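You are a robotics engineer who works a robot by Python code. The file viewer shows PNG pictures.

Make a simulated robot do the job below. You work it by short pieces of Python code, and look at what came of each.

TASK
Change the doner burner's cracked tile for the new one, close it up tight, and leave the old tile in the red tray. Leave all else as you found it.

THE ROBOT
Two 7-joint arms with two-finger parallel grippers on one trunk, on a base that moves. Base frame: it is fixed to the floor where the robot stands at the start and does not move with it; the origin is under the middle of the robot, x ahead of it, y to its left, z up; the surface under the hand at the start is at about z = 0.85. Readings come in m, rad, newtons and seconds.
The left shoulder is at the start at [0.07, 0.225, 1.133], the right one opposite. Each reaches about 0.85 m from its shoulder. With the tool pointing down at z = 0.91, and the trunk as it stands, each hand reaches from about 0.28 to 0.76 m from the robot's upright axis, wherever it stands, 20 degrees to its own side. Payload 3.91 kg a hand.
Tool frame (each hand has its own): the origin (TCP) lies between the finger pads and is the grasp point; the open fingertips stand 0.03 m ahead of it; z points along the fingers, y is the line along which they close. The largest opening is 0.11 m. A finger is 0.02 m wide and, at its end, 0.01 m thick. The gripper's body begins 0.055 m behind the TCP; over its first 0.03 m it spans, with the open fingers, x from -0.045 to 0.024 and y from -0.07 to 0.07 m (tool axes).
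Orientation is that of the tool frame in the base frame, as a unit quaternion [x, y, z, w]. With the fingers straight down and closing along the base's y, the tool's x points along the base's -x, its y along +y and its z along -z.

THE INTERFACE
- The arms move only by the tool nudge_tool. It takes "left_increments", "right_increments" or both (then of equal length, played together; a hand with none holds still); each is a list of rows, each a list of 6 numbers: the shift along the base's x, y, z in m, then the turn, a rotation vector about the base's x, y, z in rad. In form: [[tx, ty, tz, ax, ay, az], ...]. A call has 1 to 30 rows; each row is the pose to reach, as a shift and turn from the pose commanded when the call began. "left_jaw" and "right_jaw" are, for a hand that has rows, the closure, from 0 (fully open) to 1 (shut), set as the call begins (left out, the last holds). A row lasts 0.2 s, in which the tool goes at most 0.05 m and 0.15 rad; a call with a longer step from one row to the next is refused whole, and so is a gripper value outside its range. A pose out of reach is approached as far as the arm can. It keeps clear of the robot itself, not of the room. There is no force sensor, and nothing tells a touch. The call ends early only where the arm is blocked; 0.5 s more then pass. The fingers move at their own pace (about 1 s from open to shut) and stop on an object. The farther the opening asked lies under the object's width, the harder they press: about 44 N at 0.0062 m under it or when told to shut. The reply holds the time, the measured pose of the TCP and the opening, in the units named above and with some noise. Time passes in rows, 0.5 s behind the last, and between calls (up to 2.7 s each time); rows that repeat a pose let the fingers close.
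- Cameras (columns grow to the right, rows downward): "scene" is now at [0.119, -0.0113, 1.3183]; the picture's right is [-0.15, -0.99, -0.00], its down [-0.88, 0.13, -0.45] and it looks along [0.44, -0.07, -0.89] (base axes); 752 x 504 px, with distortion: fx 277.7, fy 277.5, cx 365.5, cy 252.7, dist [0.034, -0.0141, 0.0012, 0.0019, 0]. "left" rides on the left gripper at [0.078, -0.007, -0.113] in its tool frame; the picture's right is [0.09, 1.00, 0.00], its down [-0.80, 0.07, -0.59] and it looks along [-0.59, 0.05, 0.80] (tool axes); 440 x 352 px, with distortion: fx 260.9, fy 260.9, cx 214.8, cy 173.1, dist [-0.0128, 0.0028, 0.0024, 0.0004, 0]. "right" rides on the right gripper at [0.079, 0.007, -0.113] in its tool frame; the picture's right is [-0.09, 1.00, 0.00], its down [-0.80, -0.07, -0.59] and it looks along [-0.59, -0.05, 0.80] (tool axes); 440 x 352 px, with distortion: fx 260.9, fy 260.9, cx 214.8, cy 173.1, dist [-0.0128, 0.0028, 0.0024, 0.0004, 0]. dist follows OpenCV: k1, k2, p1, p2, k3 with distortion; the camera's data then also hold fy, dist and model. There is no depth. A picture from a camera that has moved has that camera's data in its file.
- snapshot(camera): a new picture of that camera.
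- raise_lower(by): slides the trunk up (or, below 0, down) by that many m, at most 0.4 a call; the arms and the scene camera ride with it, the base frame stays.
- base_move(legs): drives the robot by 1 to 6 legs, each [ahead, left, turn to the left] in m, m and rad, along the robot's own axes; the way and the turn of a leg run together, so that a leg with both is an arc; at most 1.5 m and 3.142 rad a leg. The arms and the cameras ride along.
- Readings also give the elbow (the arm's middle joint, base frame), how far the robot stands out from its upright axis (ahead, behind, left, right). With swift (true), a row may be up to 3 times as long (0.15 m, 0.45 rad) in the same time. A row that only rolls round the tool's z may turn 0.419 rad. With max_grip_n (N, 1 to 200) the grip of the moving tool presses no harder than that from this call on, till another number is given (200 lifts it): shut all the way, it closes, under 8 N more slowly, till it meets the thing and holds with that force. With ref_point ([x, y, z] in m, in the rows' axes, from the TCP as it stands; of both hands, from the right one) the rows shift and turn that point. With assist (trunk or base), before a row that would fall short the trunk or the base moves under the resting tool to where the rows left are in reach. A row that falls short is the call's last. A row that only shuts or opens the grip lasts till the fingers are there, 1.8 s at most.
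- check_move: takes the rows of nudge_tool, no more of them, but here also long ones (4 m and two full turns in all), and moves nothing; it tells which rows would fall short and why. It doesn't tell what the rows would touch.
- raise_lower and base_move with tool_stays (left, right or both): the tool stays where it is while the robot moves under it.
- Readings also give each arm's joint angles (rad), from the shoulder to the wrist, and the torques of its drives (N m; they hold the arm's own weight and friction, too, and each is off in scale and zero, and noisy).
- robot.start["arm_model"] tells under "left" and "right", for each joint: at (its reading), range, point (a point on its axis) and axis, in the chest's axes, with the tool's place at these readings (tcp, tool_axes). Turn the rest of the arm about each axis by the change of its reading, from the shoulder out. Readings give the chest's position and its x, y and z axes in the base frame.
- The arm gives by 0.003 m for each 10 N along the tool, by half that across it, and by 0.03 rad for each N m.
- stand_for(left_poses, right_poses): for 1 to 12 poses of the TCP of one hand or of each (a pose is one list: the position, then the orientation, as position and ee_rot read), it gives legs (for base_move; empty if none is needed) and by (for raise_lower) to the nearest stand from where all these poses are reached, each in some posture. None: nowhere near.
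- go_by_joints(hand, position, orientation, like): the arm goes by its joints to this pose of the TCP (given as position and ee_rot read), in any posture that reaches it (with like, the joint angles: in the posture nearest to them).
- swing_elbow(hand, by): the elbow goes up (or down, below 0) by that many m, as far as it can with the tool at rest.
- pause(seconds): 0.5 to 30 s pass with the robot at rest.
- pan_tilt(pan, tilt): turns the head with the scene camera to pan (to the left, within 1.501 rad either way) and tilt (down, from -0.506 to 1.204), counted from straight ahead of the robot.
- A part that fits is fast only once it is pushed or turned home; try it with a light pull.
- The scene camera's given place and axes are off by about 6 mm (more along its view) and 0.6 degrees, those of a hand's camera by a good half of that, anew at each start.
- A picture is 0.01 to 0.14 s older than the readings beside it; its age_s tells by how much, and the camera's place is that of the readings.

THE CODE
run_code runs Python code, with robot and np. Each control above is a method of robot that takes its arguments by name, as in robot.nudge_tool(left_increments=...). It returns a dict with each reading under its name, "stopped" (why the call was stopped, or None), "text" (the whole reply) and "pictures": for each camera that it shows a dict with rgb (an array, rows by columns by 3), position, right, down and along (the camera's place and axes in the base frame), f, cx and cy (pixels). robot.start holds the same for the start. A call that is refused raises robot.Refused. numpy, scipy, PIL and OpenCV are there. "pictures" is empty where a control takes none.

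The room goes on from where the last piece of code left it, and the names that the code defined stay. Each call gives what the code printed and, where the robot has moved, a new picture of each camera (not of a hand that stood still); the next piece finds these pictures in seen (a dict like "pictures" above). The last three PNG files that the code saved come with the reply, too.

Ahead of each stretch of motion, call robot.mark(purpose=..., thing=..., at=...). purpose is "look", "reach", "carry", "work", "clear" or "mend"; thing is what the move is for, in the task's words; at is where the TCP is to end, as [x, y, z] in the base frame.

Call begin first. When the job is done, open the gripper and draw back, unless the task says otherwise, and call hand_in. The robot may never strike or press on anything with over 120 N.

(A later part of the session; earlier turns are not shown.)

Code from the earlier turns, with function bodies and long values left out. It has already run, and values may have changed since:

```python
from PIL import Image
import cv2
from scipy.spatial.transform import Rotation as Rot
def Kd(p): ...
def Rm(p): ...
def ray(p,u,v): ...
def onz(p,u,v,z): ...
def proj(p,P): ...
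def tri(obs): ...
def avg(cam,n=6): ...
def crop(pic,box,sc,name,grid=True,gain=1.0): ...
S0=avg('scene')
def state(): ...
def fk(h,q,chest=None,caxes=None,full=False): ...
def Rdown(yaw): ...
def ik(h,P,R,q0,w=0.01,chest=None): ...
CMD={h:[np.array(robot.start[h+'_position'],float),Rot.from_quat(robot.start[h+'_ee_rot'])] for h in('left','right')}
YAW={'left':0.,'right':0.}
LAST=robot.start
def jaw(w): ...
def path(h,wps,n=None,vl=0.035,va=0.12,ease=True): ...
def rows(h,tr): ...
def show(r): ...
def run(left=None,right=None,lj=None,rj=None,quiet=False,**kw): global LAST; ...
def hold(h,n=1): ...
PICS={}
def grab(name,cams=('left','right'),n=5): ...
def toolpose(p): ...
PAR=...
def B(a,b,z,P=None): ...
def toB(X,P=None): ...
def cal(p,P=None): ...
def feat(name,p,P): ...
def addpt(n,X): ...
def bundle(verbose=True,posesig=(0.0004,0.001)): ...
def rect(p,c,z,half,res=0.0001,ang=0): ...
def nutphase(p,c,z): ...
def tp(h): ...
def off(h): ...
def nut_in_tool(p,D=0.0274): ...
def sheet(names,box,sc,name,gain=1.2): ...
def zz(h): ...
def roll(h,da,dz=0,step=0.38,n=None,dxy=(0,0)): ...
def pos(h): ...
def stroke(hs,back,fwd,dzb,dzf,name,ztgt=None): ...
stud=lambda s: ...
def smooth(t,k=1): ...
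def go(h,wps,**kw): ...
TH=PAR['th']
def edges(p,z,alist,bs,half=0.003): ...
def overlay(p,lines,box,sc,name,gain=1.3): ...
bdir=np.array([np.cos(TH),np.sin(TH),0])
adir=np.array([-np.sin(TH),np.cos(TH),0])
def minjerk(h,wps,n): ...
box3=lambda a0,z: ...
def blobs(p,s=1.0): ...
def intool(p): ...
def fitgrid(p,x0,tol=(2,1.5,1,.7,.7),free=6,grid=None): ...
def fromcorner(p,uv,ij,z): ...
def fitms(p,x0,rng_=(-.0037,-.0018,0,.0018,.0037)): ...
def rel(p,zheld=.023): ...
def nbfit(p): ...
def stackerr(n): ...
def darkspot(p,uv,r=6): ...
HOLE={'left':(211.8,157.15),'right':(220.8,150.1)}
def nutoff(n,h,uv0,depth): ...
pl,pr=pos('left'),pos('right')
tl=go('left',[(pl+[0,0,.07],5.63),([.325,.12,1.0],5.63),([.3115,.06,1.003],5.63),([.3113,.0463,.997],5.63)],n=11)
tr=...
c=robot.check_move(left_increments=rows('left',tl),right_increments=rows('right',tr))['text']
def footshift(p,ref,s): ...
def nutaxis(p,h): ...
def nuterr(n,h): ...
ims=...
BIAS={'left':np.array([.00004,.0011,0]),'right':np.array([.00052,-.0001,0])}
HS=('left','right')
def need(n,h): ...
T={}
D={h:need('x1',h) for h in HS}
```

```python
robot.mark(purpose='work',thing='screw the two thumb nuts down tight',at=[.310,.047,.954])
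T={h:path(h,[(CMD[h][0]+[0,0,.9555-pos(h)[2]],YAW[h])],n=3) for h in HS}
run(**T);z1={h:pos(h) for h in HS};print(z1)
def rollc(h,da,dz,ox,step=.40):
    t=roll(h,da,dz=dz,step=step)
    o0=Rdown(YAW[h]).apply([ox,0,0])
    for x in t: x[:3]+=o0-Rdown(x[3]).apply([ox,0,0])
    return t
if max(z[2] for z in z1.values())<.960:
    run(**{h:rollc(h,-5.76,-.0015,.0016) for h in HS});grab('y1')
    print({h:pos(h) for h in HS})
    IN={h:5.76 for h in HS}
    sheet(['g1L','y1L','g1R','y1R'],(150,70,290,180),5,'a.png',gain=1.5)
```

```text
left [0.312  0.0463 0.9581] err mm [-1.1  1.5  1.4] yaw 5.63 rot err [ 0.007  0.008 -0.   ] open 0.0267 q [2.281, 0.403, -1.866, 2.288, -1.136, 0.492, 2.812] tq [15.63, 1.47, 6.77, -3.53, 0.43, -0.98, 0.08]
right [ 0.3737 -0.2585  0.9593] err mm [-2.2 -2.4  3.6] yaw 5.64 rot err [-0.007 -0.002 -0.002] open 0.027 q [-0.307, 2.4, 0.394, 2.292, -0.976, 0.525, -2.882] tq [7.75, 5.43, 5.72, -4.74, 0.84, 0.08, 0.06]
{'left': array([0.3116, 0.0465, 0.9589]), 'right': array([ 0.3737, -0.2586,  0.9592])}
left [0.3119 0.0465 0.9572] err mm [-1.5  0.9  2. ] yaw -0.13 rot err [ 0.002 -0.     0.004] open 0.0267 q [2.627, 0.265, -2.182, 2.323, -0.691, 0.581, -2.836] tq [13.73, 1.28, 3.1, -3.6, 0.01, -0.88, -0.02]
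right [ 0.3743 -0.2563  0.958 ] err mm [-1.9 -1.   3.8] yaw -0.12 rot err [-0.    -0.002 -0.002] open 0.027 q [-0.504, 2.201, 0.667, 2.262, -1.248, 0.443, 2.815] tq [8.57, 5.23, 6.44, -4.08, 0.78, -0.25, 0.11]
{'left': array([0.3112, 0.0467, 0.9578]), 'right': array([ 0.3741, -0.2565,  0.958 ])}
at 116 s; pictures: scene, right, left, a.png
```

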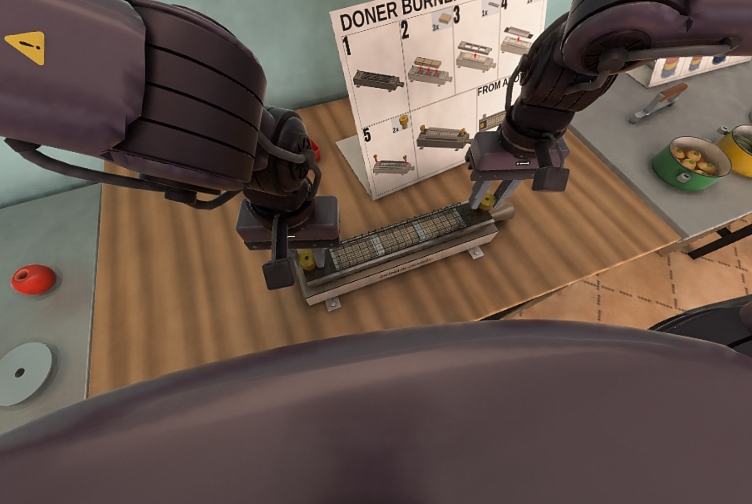

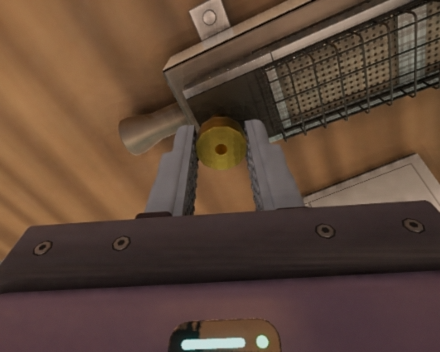

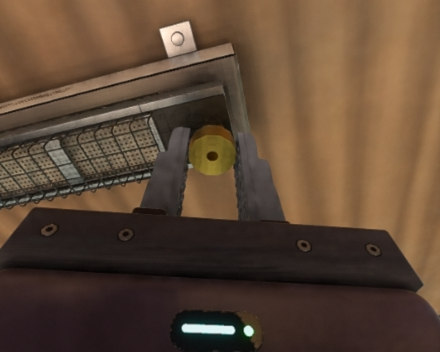

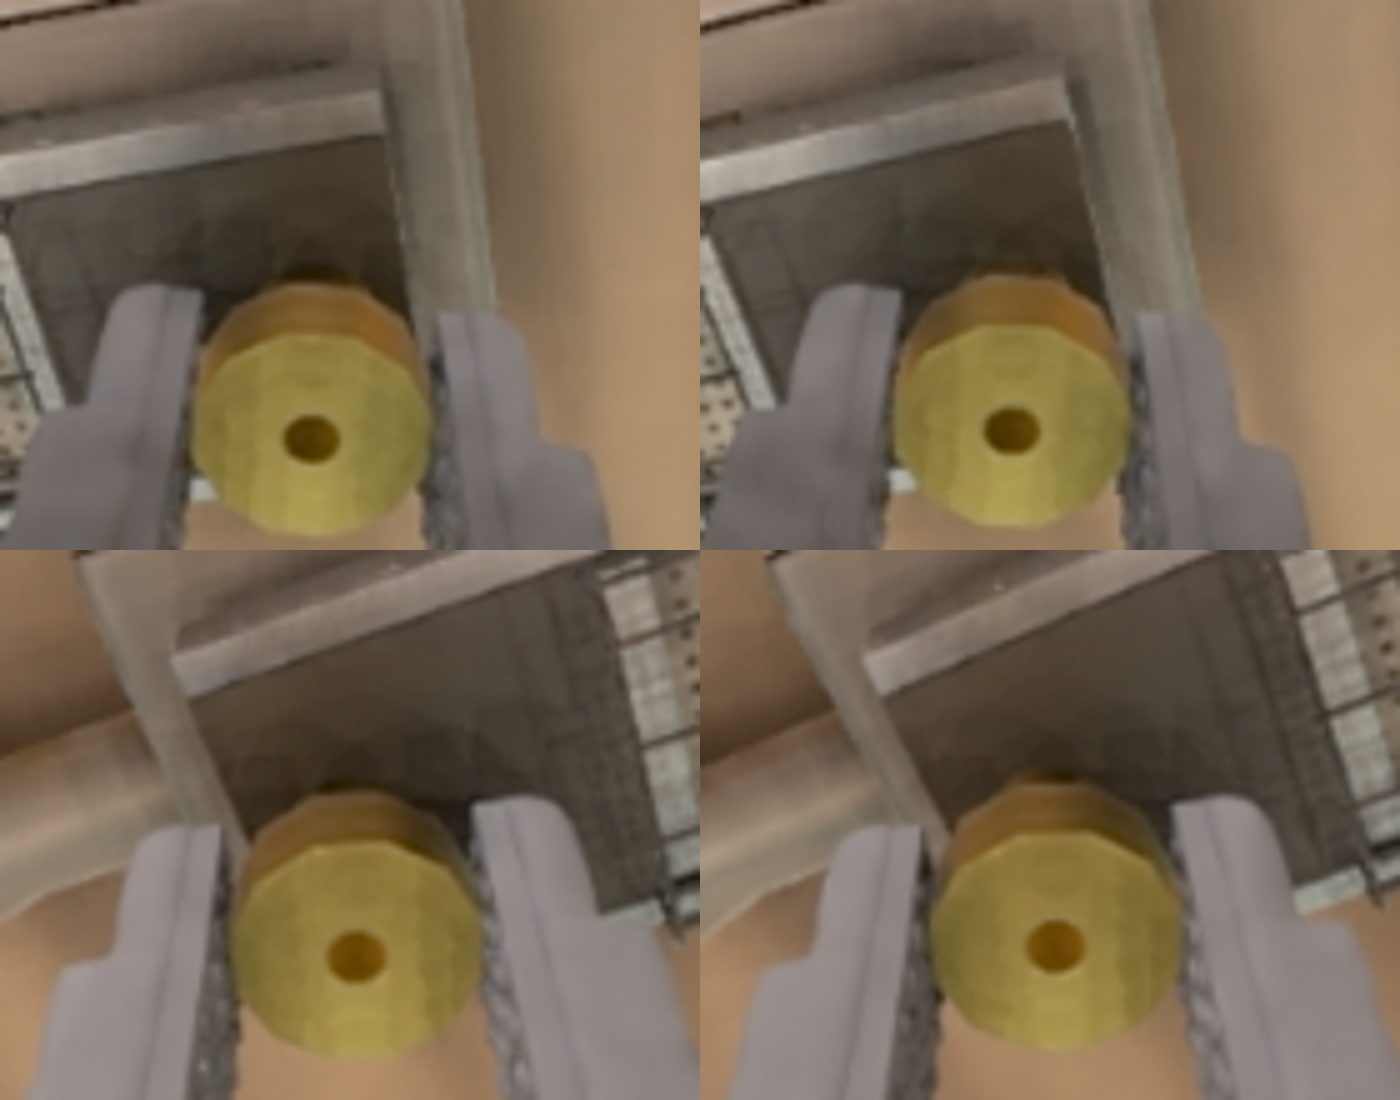

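```python
AX={'left':np.array([0.3103,0.0467]),'right':np.array([0.3730,-0.2571])}
def sin_(hs,back,fwd,ztgt,name,dzb=0.):
    k=lambda f:{h:f(h) for h in hs}
    J=lambda w:{h[0]+'j':w for h in hs}
    run(**k(lambda h:np.r_[hold(h),roll(h,back,step=0.41,dz=dzb)]),**J(0.039),quiet=True)
    p0=k(pos); grab(name+'o',hs,3)
    T={}
    for h in hs:
        d,uv,_=nutoff(name+'o'+h[0].upper(),h,HOLE[h],p0[h][2]-(ztgt-.0133)); d=d-Rdown(YAW[h]).apply([-.0006,0,0])
        d2=np.r_[AX[h]-p0[h][:2],0]; print(h,'open at',p0[h],'cam says',np.round(d*1e3,1),'readings say',np.round(d2*1e3,1))
        d=np.clip((d+d2)/2+[0,0,ztgt-p0[h][2]],-.003,.003)*0.8; p0[h]=p0[h]+d
        t=np.r_[hold(h,3),roll(h,fwd,dz=fwd*.00125/6.283,step=0.41)]; t[:,:3]+=d; T[h]=t
    r=run(**T,**J(0))
    grab(name,hs)
    for h in hs: IN[h]-=fwd; print(h,'grip pos',p0[h],'now',pos(h),'turned in',IN[h])
sin_(HS,5.76,-5.76,.9575,'y2',dzb=.001)
sin_(HS,5.76,-5.76,.9564,'y3')
sheet(['y2L','y3L','y2R','y3R'],(150,70,290,180),5,'a.png',gain=1.5)
```

```text
left open at [0.3123 0.0467 0.9565] cam says [-2.3 -0.1  0. ] readings say [-2. -0.  0.]
right open at [ 0.3744 -0.2564  0.9562] cam says [-2.4  0.2  0. ] readings say [-1.4 -0.7  0. ]
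left [0.3103 0.0471 0.9563] err mm [-1.4  1.6  0.4] yaw -0.13 rot err [0.    0.    0.002] open 0.0269 q [2.616, 0.269, -2.171, 2.332, -0.702, 0.567, -2.834] tq [17.18, 4.01, 6.6, -4.27, 0.22, 0.42, 0.09]
right [ 0.373  -0.257   0.9569] err mm [-1.7 -1.5  1.8] yaw -0.12 rot err [-0.    -0.004 -0.004] open 0.0269 q [-0.51, 2.182, 0.677, 2.272, -1.262, 0.433, 2.817] tq [10.07, 5.42, 6.65, -5.13, 0.22, -0.72, 0.08]
left grip pos [0.3105 0.0467 0.9573] now [0.3099 0.047  0.9561] turned in 11.52
right grip pos [ 0.3729 -0.2566  0.9572] now [ 0.3729 -0.2571  0.957 ] turned in 11.52
left open at [0.3104 0.0472 0.9576] cam says [-1.   0.1  0. ] readings say [-0.1 -0.5  0. ]
right open at [ 0.3741 -0.2557  0.9562] cam says [-1.2 -0.6  0. ] readings say [-1.1 -1.4  0. ]
left [0.3104 0.047  0.955 ] err mm [-0.9  1.6  1.2] yaw -0.13 rot err [0.002 0.004 0.002] open 0.0268 q [2.613, 0.274, -2.164, 2.332, -0.712, 0.571, -2.836] tq [15.16, 2.94, 3.45, -3.52, -0.26, -0.15, 0.02]
right [ 0.3724 -0.2557  0.9583] err mm [-1.4  0.6  4.2] yaw -0.12 rot err [-0.001 -0.01  -0.004] open 0.027 q [-0.476, 2.199, 0.639, 2.283, -1.23, 0.438, 2.829] tq [9.84, 6.02, 6.81, -3.95, -1.03, 0.47, 0.1]
left grip pos [0.31   0.047  0.9566] now [0.31  0.047 0.955] turned in 17.28
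right grip pos [ 0.3732 -0.2565  0.9564] now [ 0.3725 -0.2559  0.9566] turned in 17.28
at 134 s; pictures: scene, a.png
```

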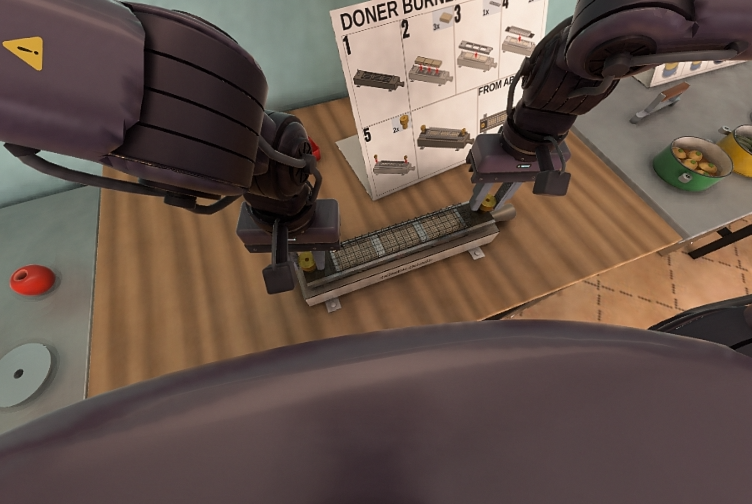

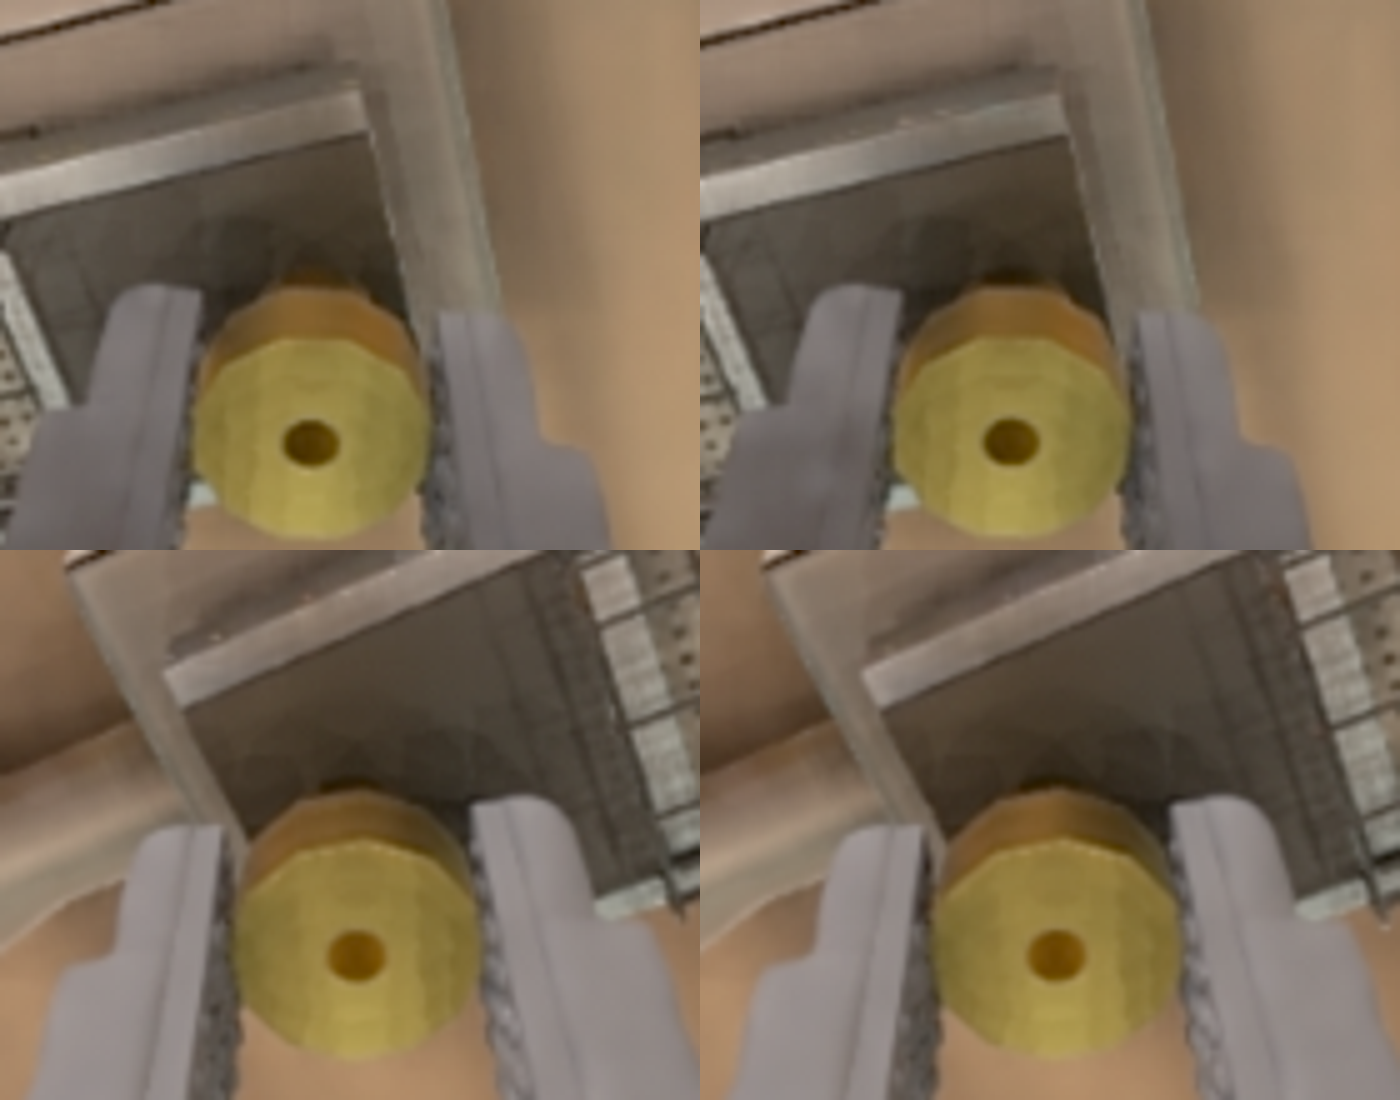

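```python
def nutz(n,h):
    s=1 if h=='left' else -1; ref=PICS['g1'+h[0].upper()];p=PICS[n+h[0].upper()]
    t,cc,_=footshift(p,ref,s)
    X0=onz(cal(ref),*darkspot(ref,HOLE[h],7),.94)+t
    q=cal(p);r_=ray(q,*darkspot(p,HOLE[h],7));o=q['position']
    k=((X0-o)[:2]@r_[:2])/(r_[:2]@r_[:2]);X=o+k*r_
    return round((X[2]-.94)*1e3,2),round(cc,3)
for n in('h2','g1','g2','g4','g5o','g5','g6o','g6','g7o','g7','g8o','g8','x2','y1','y2o','y2','y3o','y3'):
    try: print(n,[nutz(n,h) for h in HS])
    except Exception as e: pass
```

```text
h2 [(np.float64(-0.65), 0.995), (np.float64(-0.24), 0.997)]
g1 [(np.float64(0.0), 1.0), (np.float64(0.0), 1.0)]
g2 [(np.float64(0.4), 0.984), (np.float64(0.55), 0.869)]
g4 [(np.float64(0.18), 0.951), (np.float64(0.53), 0.774)]
g5 [(np.float64(1.28), 0.953), (np.float64(2.44), 0.778)]
g6o [(np.float64(1.93), 0.992), (np.float64(1.47), 0.98)]
g6 [(np.float64(2.3), 0.952), (np.float64(3.21), 0.767)]
g7o [(np.float64(2.57), 0.991), (np.float64(2.76), 0.986)]
g7 [(np.float64(2.98), 0.949), (np.float64(4.13), 0.779)]
g8o [(np.float64(2.75), 0.99), (np.float64(3.08), 0.988)]
g8 [(np.float64(7.04), 0.952), (np.float64(8.17), 0.807)]
x2 [(np.float64(9.25), 0.948), (np.float64(7.08), 0.796)]
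y1 [(np.float64(3.41), 0.994), (np.float64(2.44), 0.963)]
y2o [(np.float64(2.73), 0.945), (np.float64(3.46), 0.786)]
y2 [(np.float64(1.44), 0.991), (np.float64(2.44), 0.988)]
y3o [(np.float64(1.75), 0.95), (np.float64(2.21), 0.785)]
y3 [(np.float64(0.66), 0.992), (np.float64(0.4), 0.98)]
at 134 s; pictures: none, as the robot has not moved
```

```python
def tq(h): return LAST[h+'_joint torques'][6]
def rote(h): return (Rot.from_quat(LAST[h+'_ee_rot'])*Rdown(YAW[h]).inv()).as_rotvec()[2]
sin_(HS,5.76,-3.4,.9552,'y4')
TIGHT={h:abs(tq(h))>.35 for h in HS}
for step in(1.18,1.18):
    hs=[h for h in HS if not TIGHT[h]]
    if not hs: break
    run(**{h:roll(h,-step,dz=-.0002,n=4) for h in hs},quiet=True)
    for h in hs:
        IN[h]+=step;TIGHT[h]=abs(tq(h))>.35;print(h,'in %.2f'%IN[h],'tq',tq(h),'lag %.3f'%rote(h),'open',LAST[h+'_opening'],pos(h))
grab('y4');print([nutz('y4',h) for h in HS],TIGHT)
sheet(['y3L','y4L','y3R','y4R'],(150,70,290,180),5,'a.png',gain=1.5)
```

```text
left open at [0.3092 0.0477 0.9548] cam says [ 0.9 -0.8  0. ] readings say [ 1.1 -1.   0. ]
right open at [ 0.3717 -0.2578  0.9563] cam says [0.2 0.6 0. ] readings say [1.3 0.7 0. ]
left [0.3106 0.047  0.9534] err mm [-1.5  2.3 -0. ] yaw 2.23 rot err [-0.002  0.001  0.   ] open 0.0268 q [2.412, 0.361, -2.0, 2.314, -0.962, 0.508, -0.545] tq [17.29, 1.95, 7.4, -4.41, 0.19, -0.42, -0.03]
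right [ 0.3726 -0.2566  0.955 ] err mm [-1.8 -0.8  2.5] yaw 2.24 rot err [ 0.006  0.008 -0.001] open 0.0265 q [-0.503, 2.196, 0.651, 2.265, -1.239, 0.447, 0.45] tq [9.11, 5.4, 6.29, -4.86, 0.33, -0.55, 0.11]
left grip pos [0.31   0.047  0.9551] now [0.3099 0.0472 0.9535] turned in 20.68
right grip pos [ 0.3723 -0.2573  0.9554] now [ 0.3717 -0.2563  0.955 ] turned in 20.68
left in 21.86 tq -0.04 lag -0.003 open 0.0268 [0.3099 0.0472 0.9535]
right in 21.86 tq 0.05 lag -0.003 open 0.0265 [ 0.3731 -0.2553  0.9547]
left in 23.04 tq -0.03 lag -0.006 open 0.0268 [0.3105 0.0466 0.9539]
right in 23.04 tq -0.04 lag 0.002 open 0.0264 [ 0.3739 -0.2555  0.9547]
[(np.float64(1.12), 0.992), (np.float64(0.2), 0.988)] {'left': False, 'right': False}
at 144 s; pictures: scene, a.png
```

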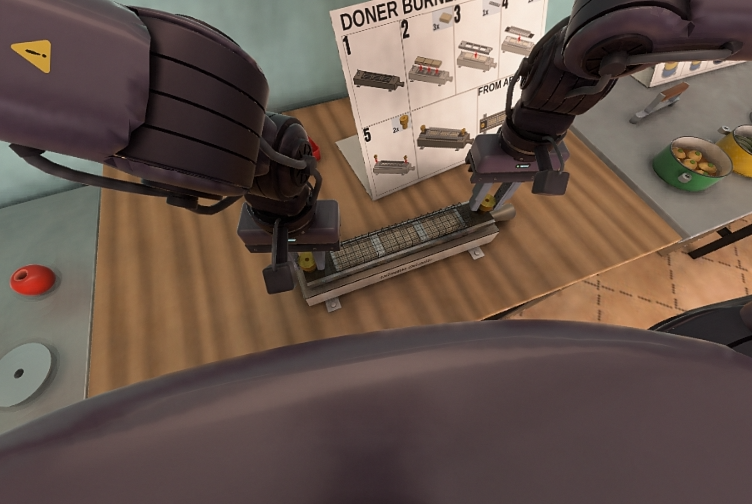

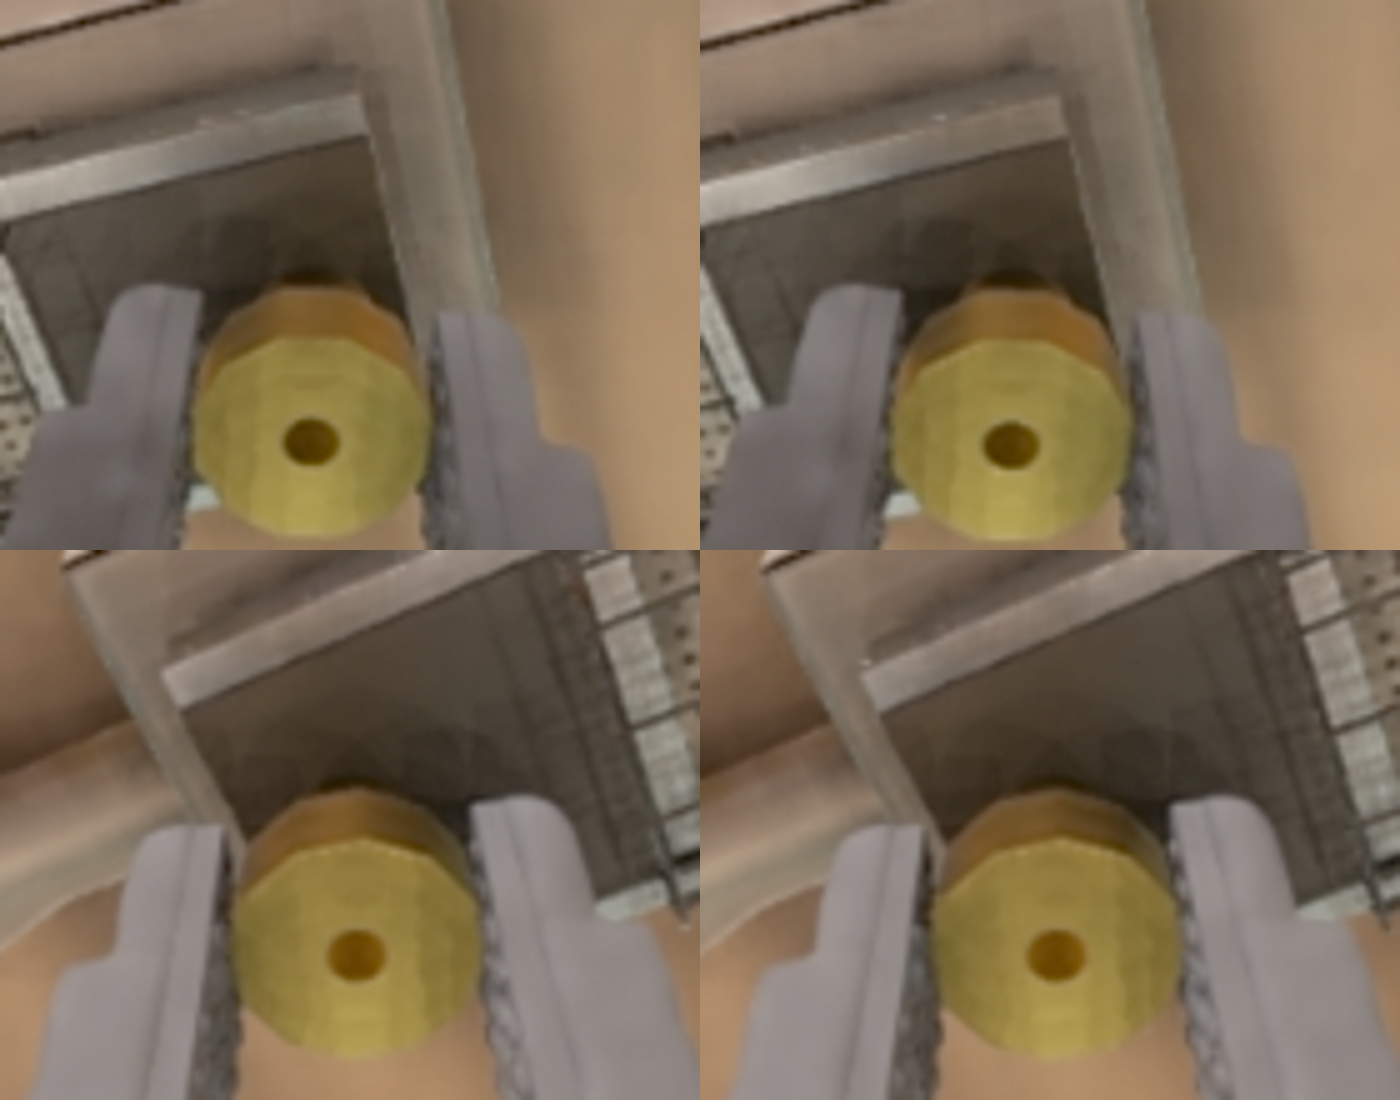

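```python
sin_(HS,5.76,-1.2,.9542,'y5')
TIGHT={h:abs(tq(h))>.3 for h in HS}
for step in(.76,)*6:
    hs=[h for h in HS if not TIGHT[h]]
    if not hs: break
    run(**{h:roll(h,-step,dz=-.0001,n=2) for h in hs},quiet=True)
    for h in hs:
        IN[h]+=step;TIGHT[h]=abs(tq(h))>.3;print(h,'in %.2f'%IN[h],'tq',tq(h),'lag %.3f'%rote(h),'open',LAST[h+'_opening'],pos(h))
grab('y6');show(LAST);print(TIGHT)
sheet(['y5L','y6L','y5R','y6R'],(150,70,290,180),5,'a.png',gain=1.5)
```

```text
left open at [0.3105 0.0478 0.9529] cam says [-0.9 -0.2  0. ] readings say [-0.2 -1.1  0. ]
right open at [ 0.3726 -0.2571  0.9549] cam says [ 0.8 -0.6  0. ] readings say [ 0.4 -0.   0. ]
left [0.3097 0.0458 0.953 ] err mm [-1.9  1.6 -0.8] yaw 4.43 rot err [ 0.002  0.001 -0.001] open 0.0266 q [2.238, 0.415, -1.836, 2.297, -1.168, 0.463, 1.611] tq [20.75, 2.36, 7.42, -4.35, -0.68, -0.58, -0.08]
right [ 0.3719 -0.2568  0.9529] err mm [-3.  -0.8  1.5] yaw 4.44 rot err [-0.003 -0.002  0.001] open 0.0266 q [-0.382, 2.311, 0.496, 2.286, -1.089, 0.485, -1.703] tq [9.44, 5.56, 6.91, -5.96, 0.23, -0.22, 0.12]
left grip pos [0.3101 0.0473 0.9539] now [0.3098 0.0458 0.9528] turned in 24.24
right grip pos [ 0.3731 -0.2573  0.9543] now [ 0.3722 -0.2567  0.9533] turned in 24.24
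left in 25.00 tq -0.03 lag -0.006 open 0.0266 [0.3091 0.0458 0.9537]
right in 25.00 tq 0.18 lag -0.004 open 0.0266 [ 0.3721 -0.2569  0.9531]
left in 25.76 tq -0.13 lag -0.001 open 0.0266 [0.3086 0.0464 0.9524]
right in 25.76 tq 0.25 lag 0.007 open 0.0262 [ 0.3728 -0.2561  0.9526]
left in 26.52 tq -0.34 lag 0.009 open 0.0265 [0.3102 0.0462 0.9536]
right in 26.52 tq 0.43 lag 0.010 open 0.0261 [ 0.3728 -0.2558  0.9535]
left [0.3102 0.0472 0.9532] err mm [-1.4  3.  -0.3] yaw 2.15 rot err [0.005 0.004 0.009] open 0.0265 q [2.414, 0.36, -1.998, 2.311, -0.963, 0.517, -0.614] tq [17.75, 1.52, 7.28, -4.3, -0.15, -0.03, -0.34]
right [ 0.3733 -0.2553  0.9529] err mm [-1.6  0.7  1.8] yaw 2.16 rot err [0.007 0.005 0.01 ] open 0.0261 q [-0.501, 2.196, 0.651, 2.271, -1.237, 0.442, 0.525] tq [9.61, 5.33, 7.05, -5.12, 0.31, -0.08, 0.43]
{'left': True, 'right': True}
at 153 s; pictures: scene, right, left, a.png
```

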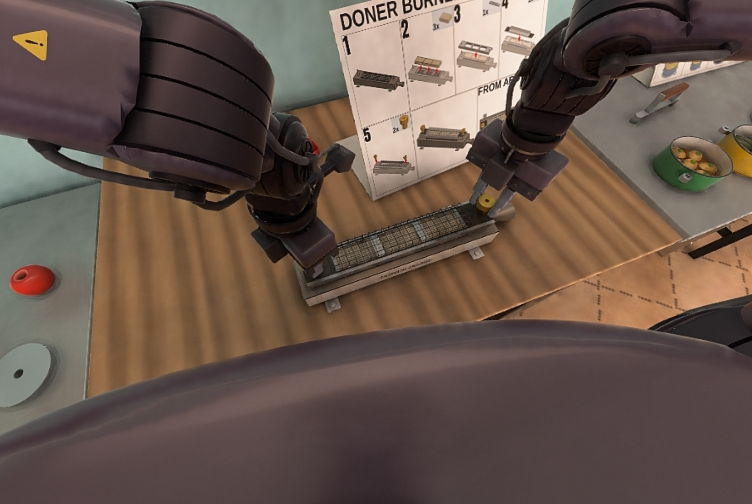

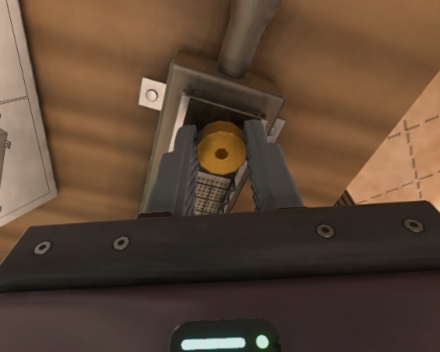

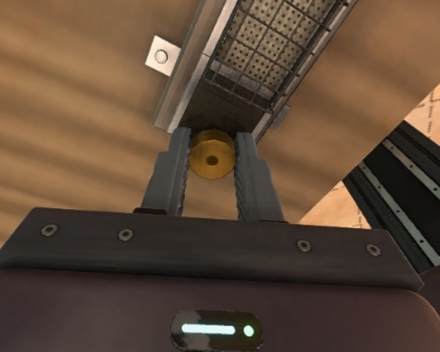

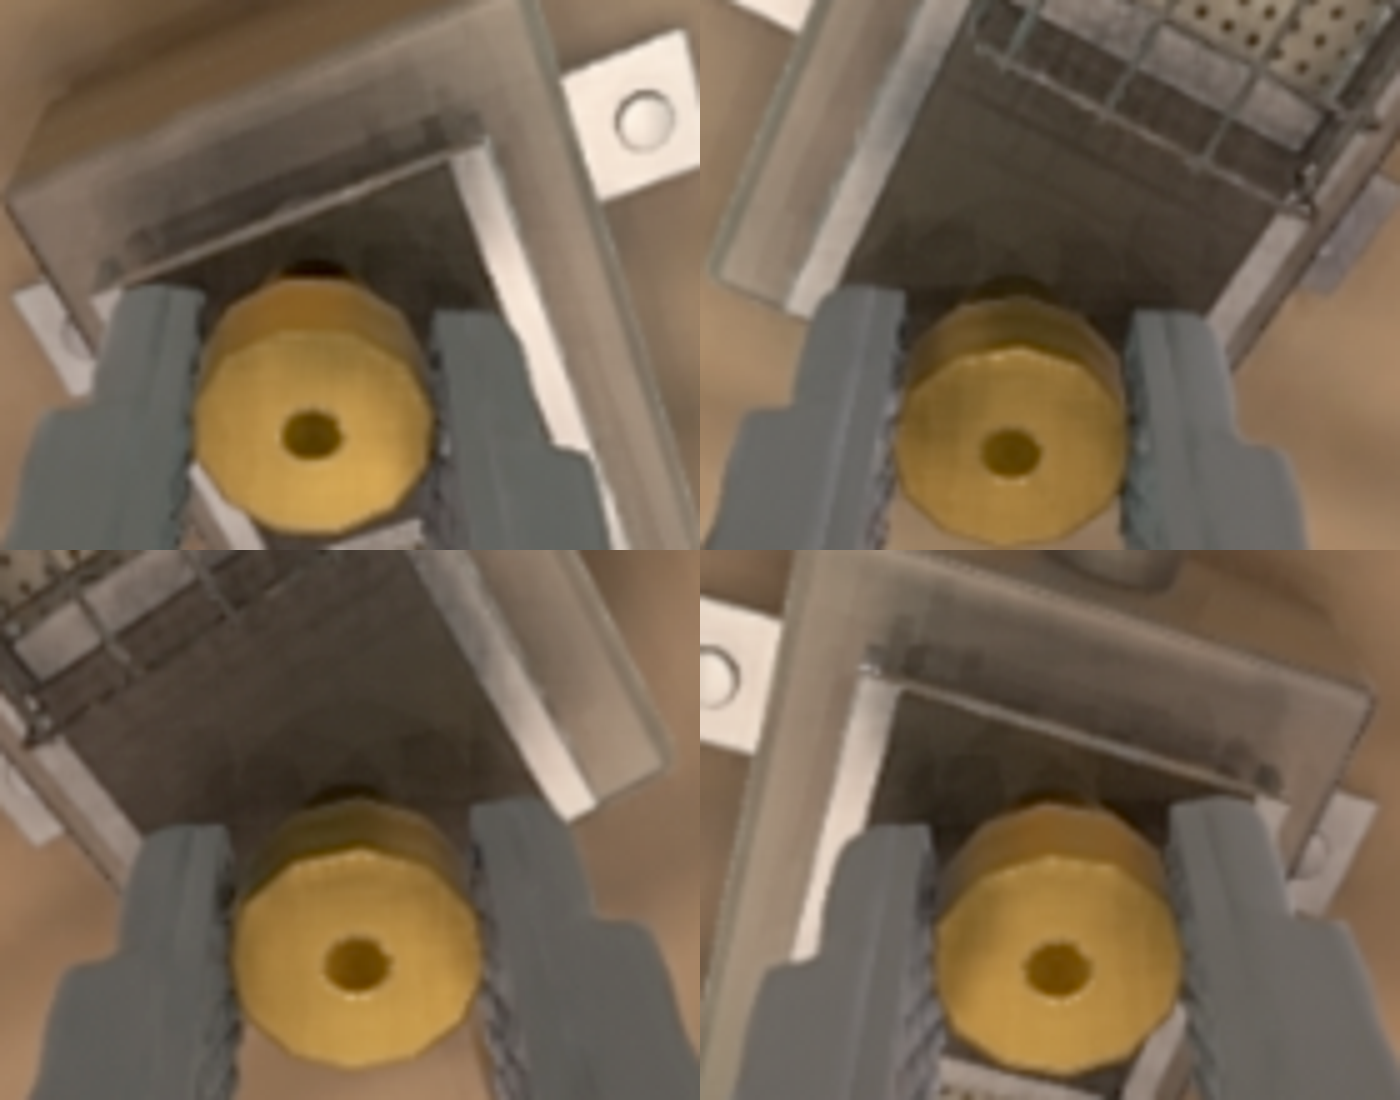

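```python
def phase(n,h,z=.94):
    p=PICS[n+h[0].upper()];q=cal(p);c=onz(q,*darkspot(p,HOLE[h],7),z)
    im=rect(p,c,z,0.02).astype(np.float32)
    T,R=toolpose(p);xd=R.apply([1,0,0]);a0=np.arctan2(xd[1],xd[0])
    an=a0+np.pi+np.linspace(-1.15,1.15,140);rr=np.arange(115,160);rad=[]
    y=im[...,0]+im[...,1]-2*im[...,2]
    for a in an:
        v=cv2.remap(y,(200-rr*np.sin(a)).astype(np.float32)[None],(200-rr*np.cos(a)).astype(np.float32)[None],cv2.INTER_LINEAR)[0]
        g=np.clip(-np.diff(v),0,None)**3;rad.append((g*(rr[1:]-.5)).sum()/(g.sum()+1e-9))
    A=np.c_[np.ones(140),np.cos(an),np.sin(an),np.cos(2*an),np.sin(2*an),np.cos(12*an),np.sin(12*an)];s=np.linalg.lstsq(A,np.array(rad),rcond=None)[0]
    return round((np.arctan2(s[6],s[5])/12)%(np.pi/6),3),round(np.hypot(s[5],s[6]),1)
for n in('h2','g1','g2','y4','y5','y6'):print(n,[phase(n,h) for h in HS])
run(**{h:roll(h,-.25,n=2) for h in HS});grab('y7',n=10)
print('y7',[phase('y7',h) for h in HS])
ims=[]
for h in HS:
    row=[]
    for n in('h2','y6','y7'):
        p=PICS[n+h[0].upper()];c=onz(cal(p),*darkspot(p,HOLE[h],7),.94);row.append(np.clip(rect(p,c,.94,.022,ang=TH)*1.4,0,255).astype(np.uint8))
    ims.append(np.hstack(row))
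Image.fromarray(np.vstack(ims)).save('a.png')
```

```text
h2 [(np.float64(0.211), np.float64(1.4)), (np.float64(0.203), np.float64(1.4))]
g1 [(np.float64(0.166), np.float64(0.8)), (np.float64(0.502), np.float64(0.5))]
g2 [(np.float64(0.078), np.float64(0.9)), (np.float64(0.115), np.float64(0.5))]
y4 [(np.float64(0.173), np.float64(0.7)), (np.float64(0.36), np.float64(1.6))]
y5 [(np.float64(0.028), np.float64(1.6)), (np.float64(0.15), np.float64(1.9))]
y6 [(np.float64(0.08), np.float64(2.0)), (np.float64(0.073), np.float64(1.6))]
left [0.3099 0.0471 0.9532] err mm [-1.7  2.9 -0.3] yaw 1.90 rot err [0.003 0.    0.013] open 0.0266 q [2.426, 0.354, -2.014, 2.316, -0.941, 0.51, -0.853] tq [19.76, 2.66, 7.61, -4.12, -0.14, -0.26, -0.44]
right [ 0.3732 -0.2552  0.9529] err mm [-1.7  0.8  1.8] yaw 1.91 rot err [0.005 0.004 0.012] open 0.0262 q [-0.483, 2.213, 0.621, 2.274, -1.211, 0.443, 0.778] tq [9.68, 5.53, 7.04, -4.61, 0.17, -0.01, 0.46]
y7 [(np.float64(0.386), np.float64(2.0)), (np.float64(0.376), np.float64(1.5))]
at 153 s; pictures: scene, right, left, a.png
```

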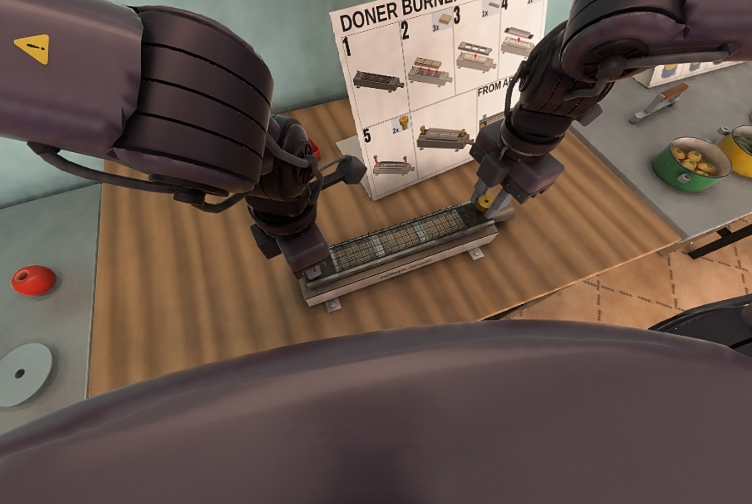

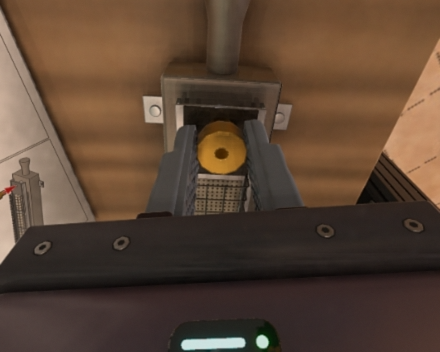

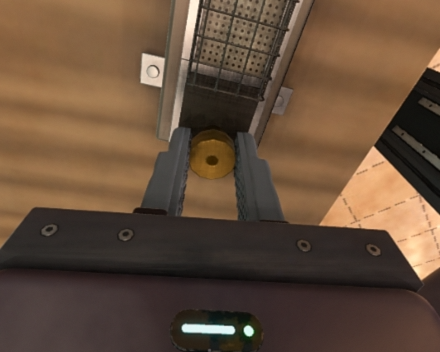

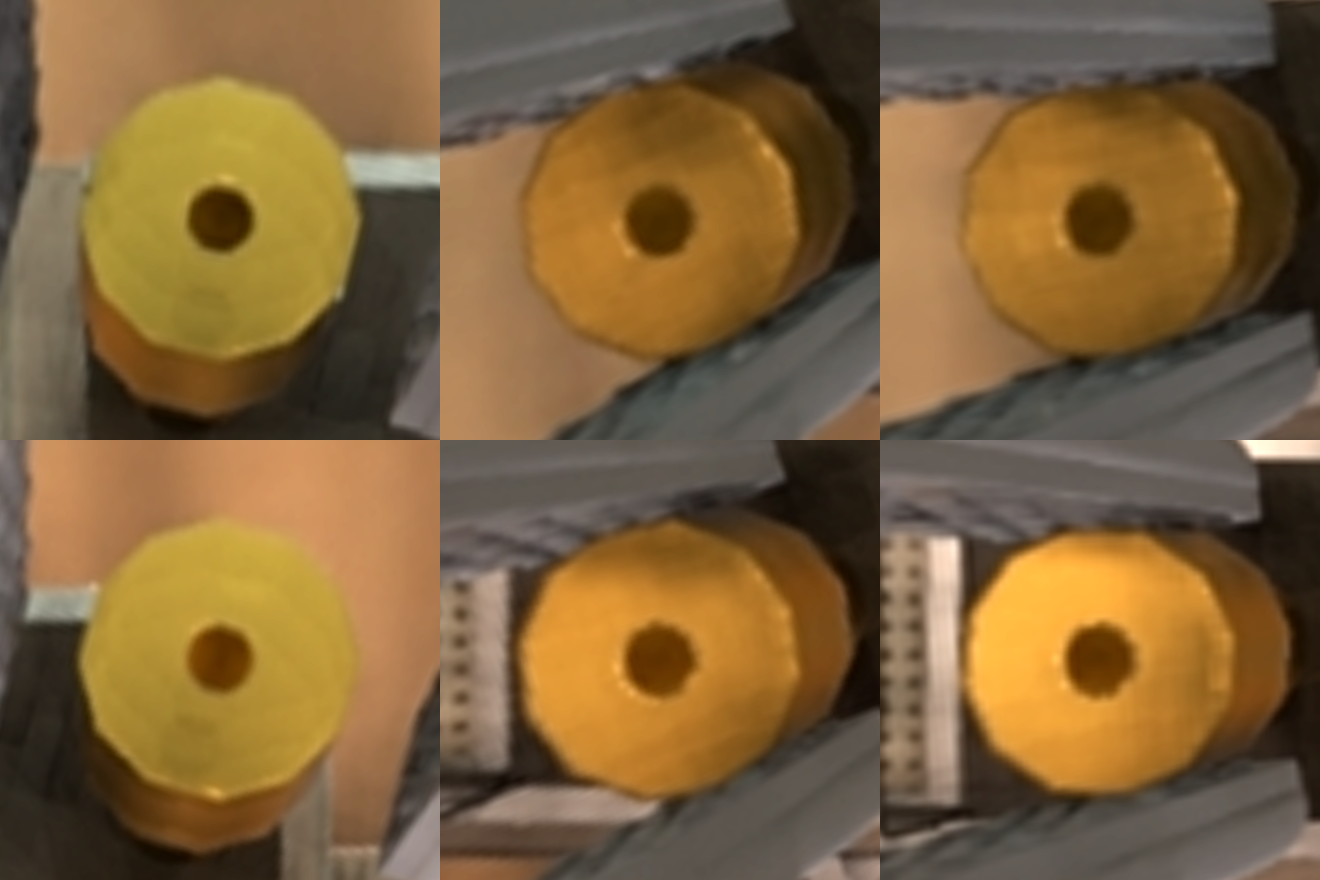

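```python
robot.mark(purpose='clear',thing='the two thumb nuts and the doner burner',at=[.33,.13,1.08])
run(hold('left'),hold('right'),lj=0.046,rj=0.046,quiet=True)
grab('z0',n=8);print([phase('z0',h) for h in HS])
pl,pr=pos('left'),pos('right')
tl=go('left',[(pl+[0,0,.05],YAW['left']),([.33,.15,1.08],YAW['left'])],n=8)
tr=go('right',[(pr+[0,0,.05],YAW['right']),([.37,-.35,1.08],YAW['right'])],n=8)
c=robot.check_move(left_increments=rows('left',tl),right_increments=rows('right',tr))['text'];print(c)
if c=='every row is in reach':
    run(tl[:2],tr[:2],quiet=True) if False else None
    run(tl,tr,lj=0.06,rj=0.06)
grab('z1',('left','right','scene'),n=10)
sheet(['S0','z1S'],(280,180,530,320),5,'a.png',gain=1.3)
sheet(['z0L','z0R'],(100,0,340,210),3,'b.png',gain=1.5)
S=cal(PICS['z1S'])
print('nut tops now',darkspot(PICS['z1S'],(306,259),2),darkspot(PICS['z1S'],(486.5,200),2),'expected',proj(S,[B(PAR['Ln'],0,.94),B(-PAR['Ln'],0,.94)]).ravel())
print('start',darkspot(S0,(306,259),2),darkspot(S0,(486.5,200),2),'expected',proj(cal(S0),[B(PAR['Ln'],0,.94),B(-PAR['Ln'],0,.94)]).ravel())
```

```text
[(np.float64(0.385), np.float64(1.4)), (np.float64(0.378), np.float64(1.7))]
every row is in reach
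left [0.3291 0.1489 1.0792] err mm [-2.8  1.4  0.1] yaw 1.90 rot err [-0.    -0.    -0.001] open 0.0603 q [2.77, 0.714, -2.063, 2.274, -1.292, 0.885, -1.351] tq [12.46, -3.16, 6.26, -5.4, 0.07, -0.03, 0.05]
right [ 0.3698 -0.3509  1.0814] err mm [-2.2 -0.1  3.5] yaw 1.91 rot err [0.005 0.007 0.002] open 0.0604 q [0.059, 2.386, 0.209, 2.063, -1.321, 0.833, 0.328] tq [6.6, 7.86, 6.19, -6.19, 0.02, 0.06, 0.1]
nut tops now [307.0916 259.3877] [486.6351 200.3031] expected [306.8482 258.9827 486.5569 200.1979]
start [306.5359 259.5778] [486.6784 200.2955] expected [306.3629 259.2703 486.4845 200.2605]
at 157 s; pictures: scene, right, left, a.png, b.png
```

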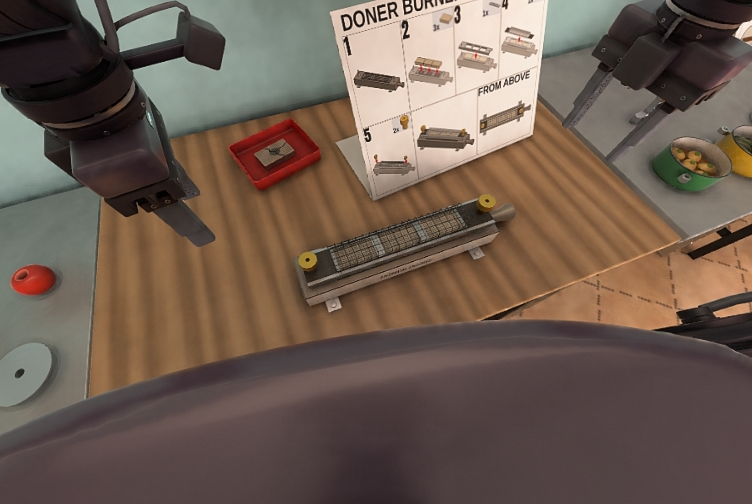

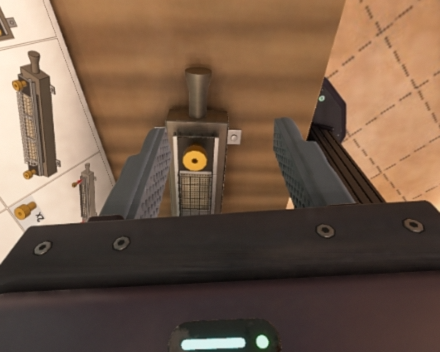

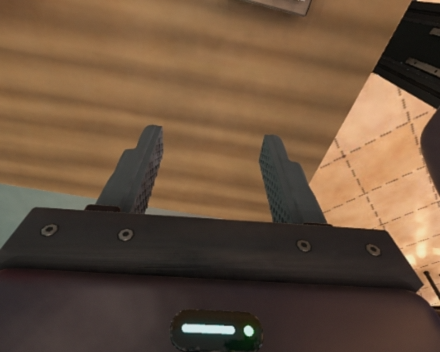

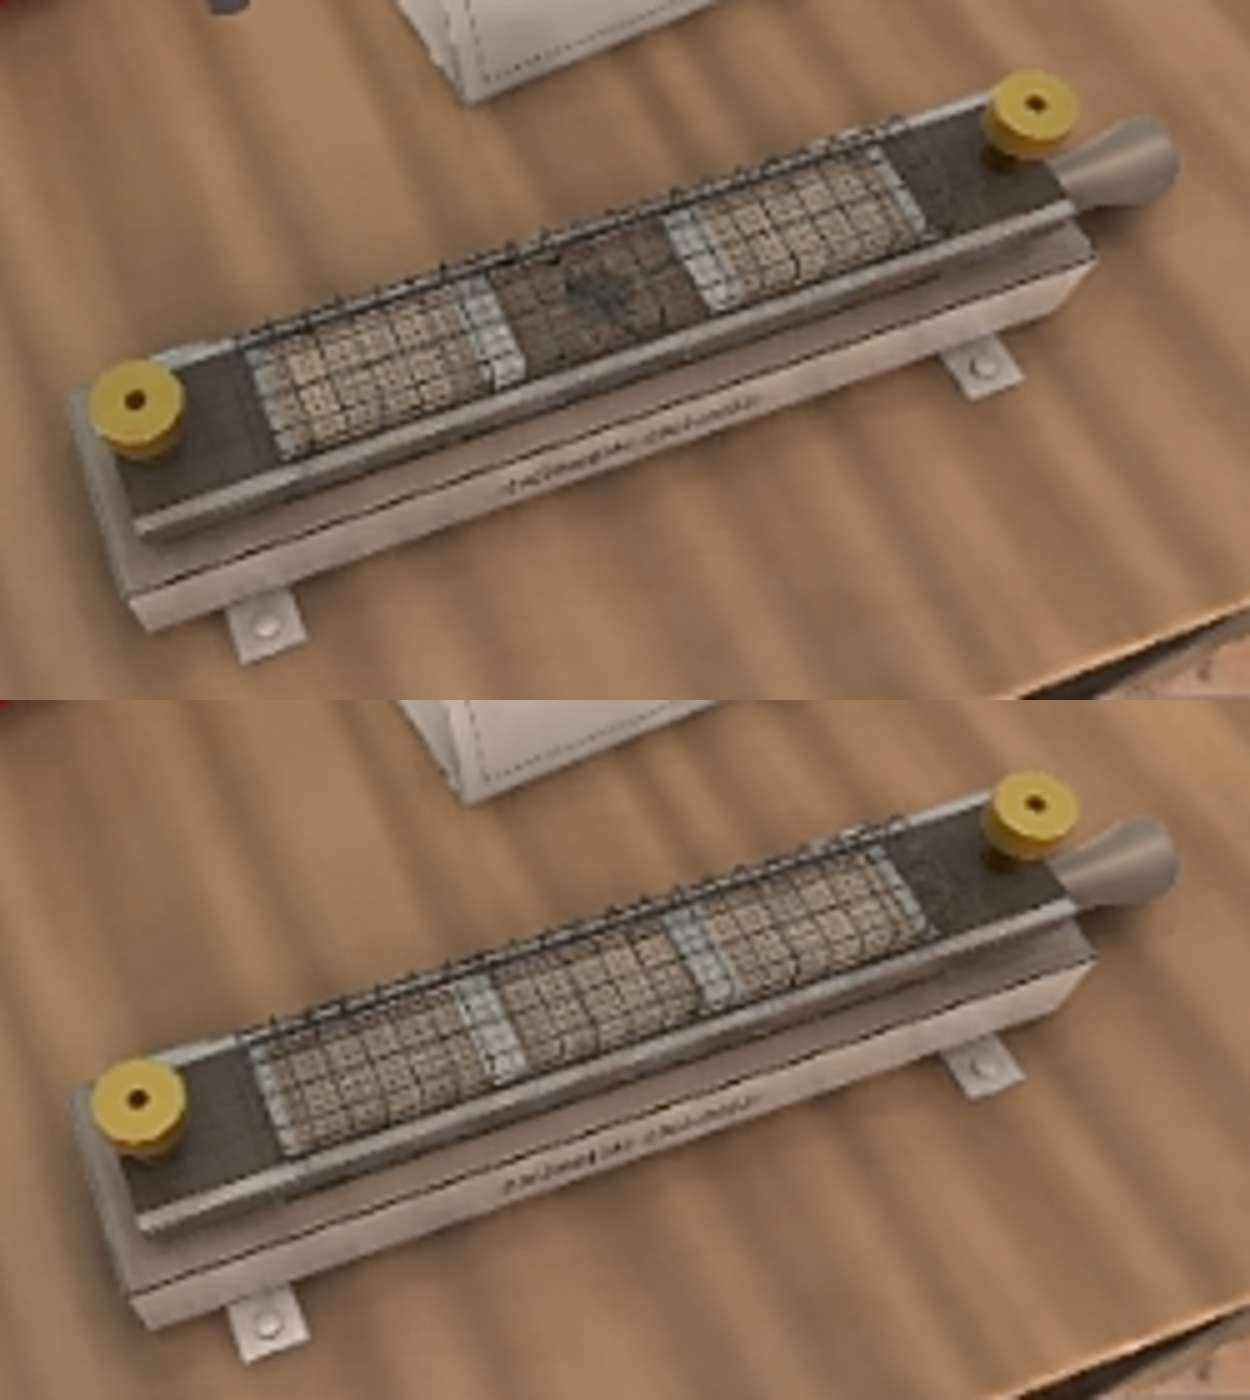

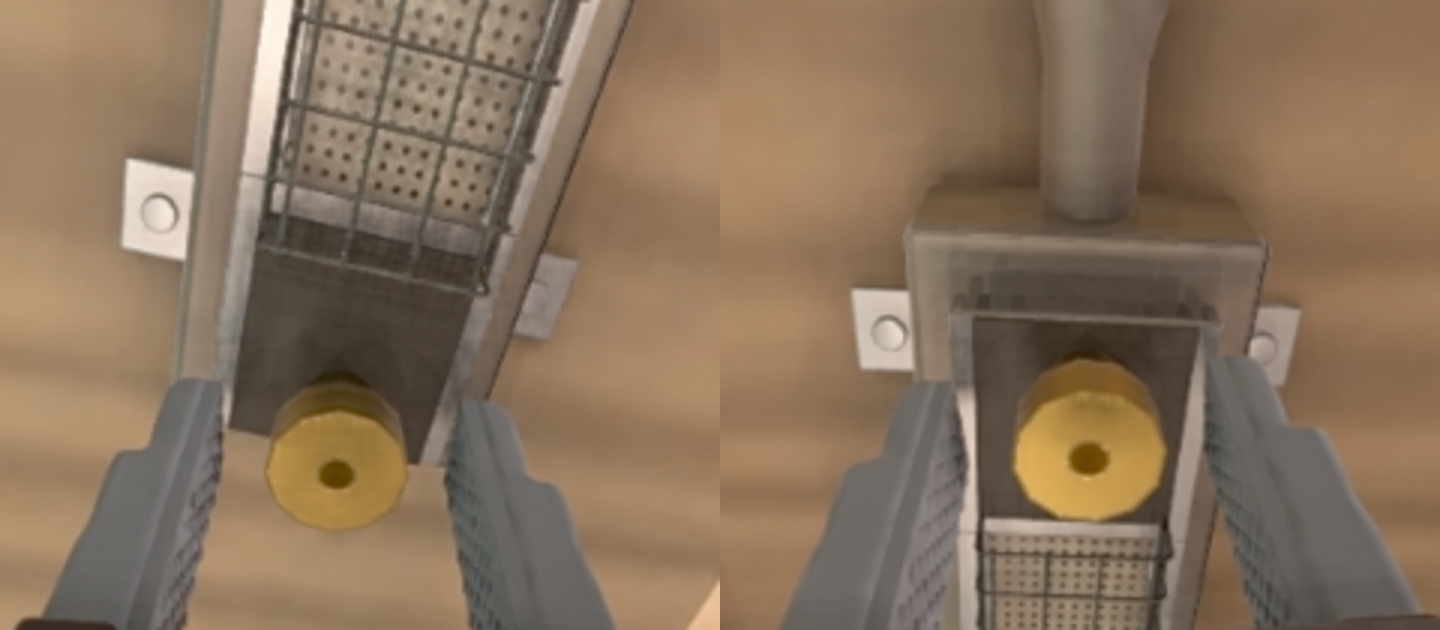

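Request:
hand_in()

```text
Handed in.
```

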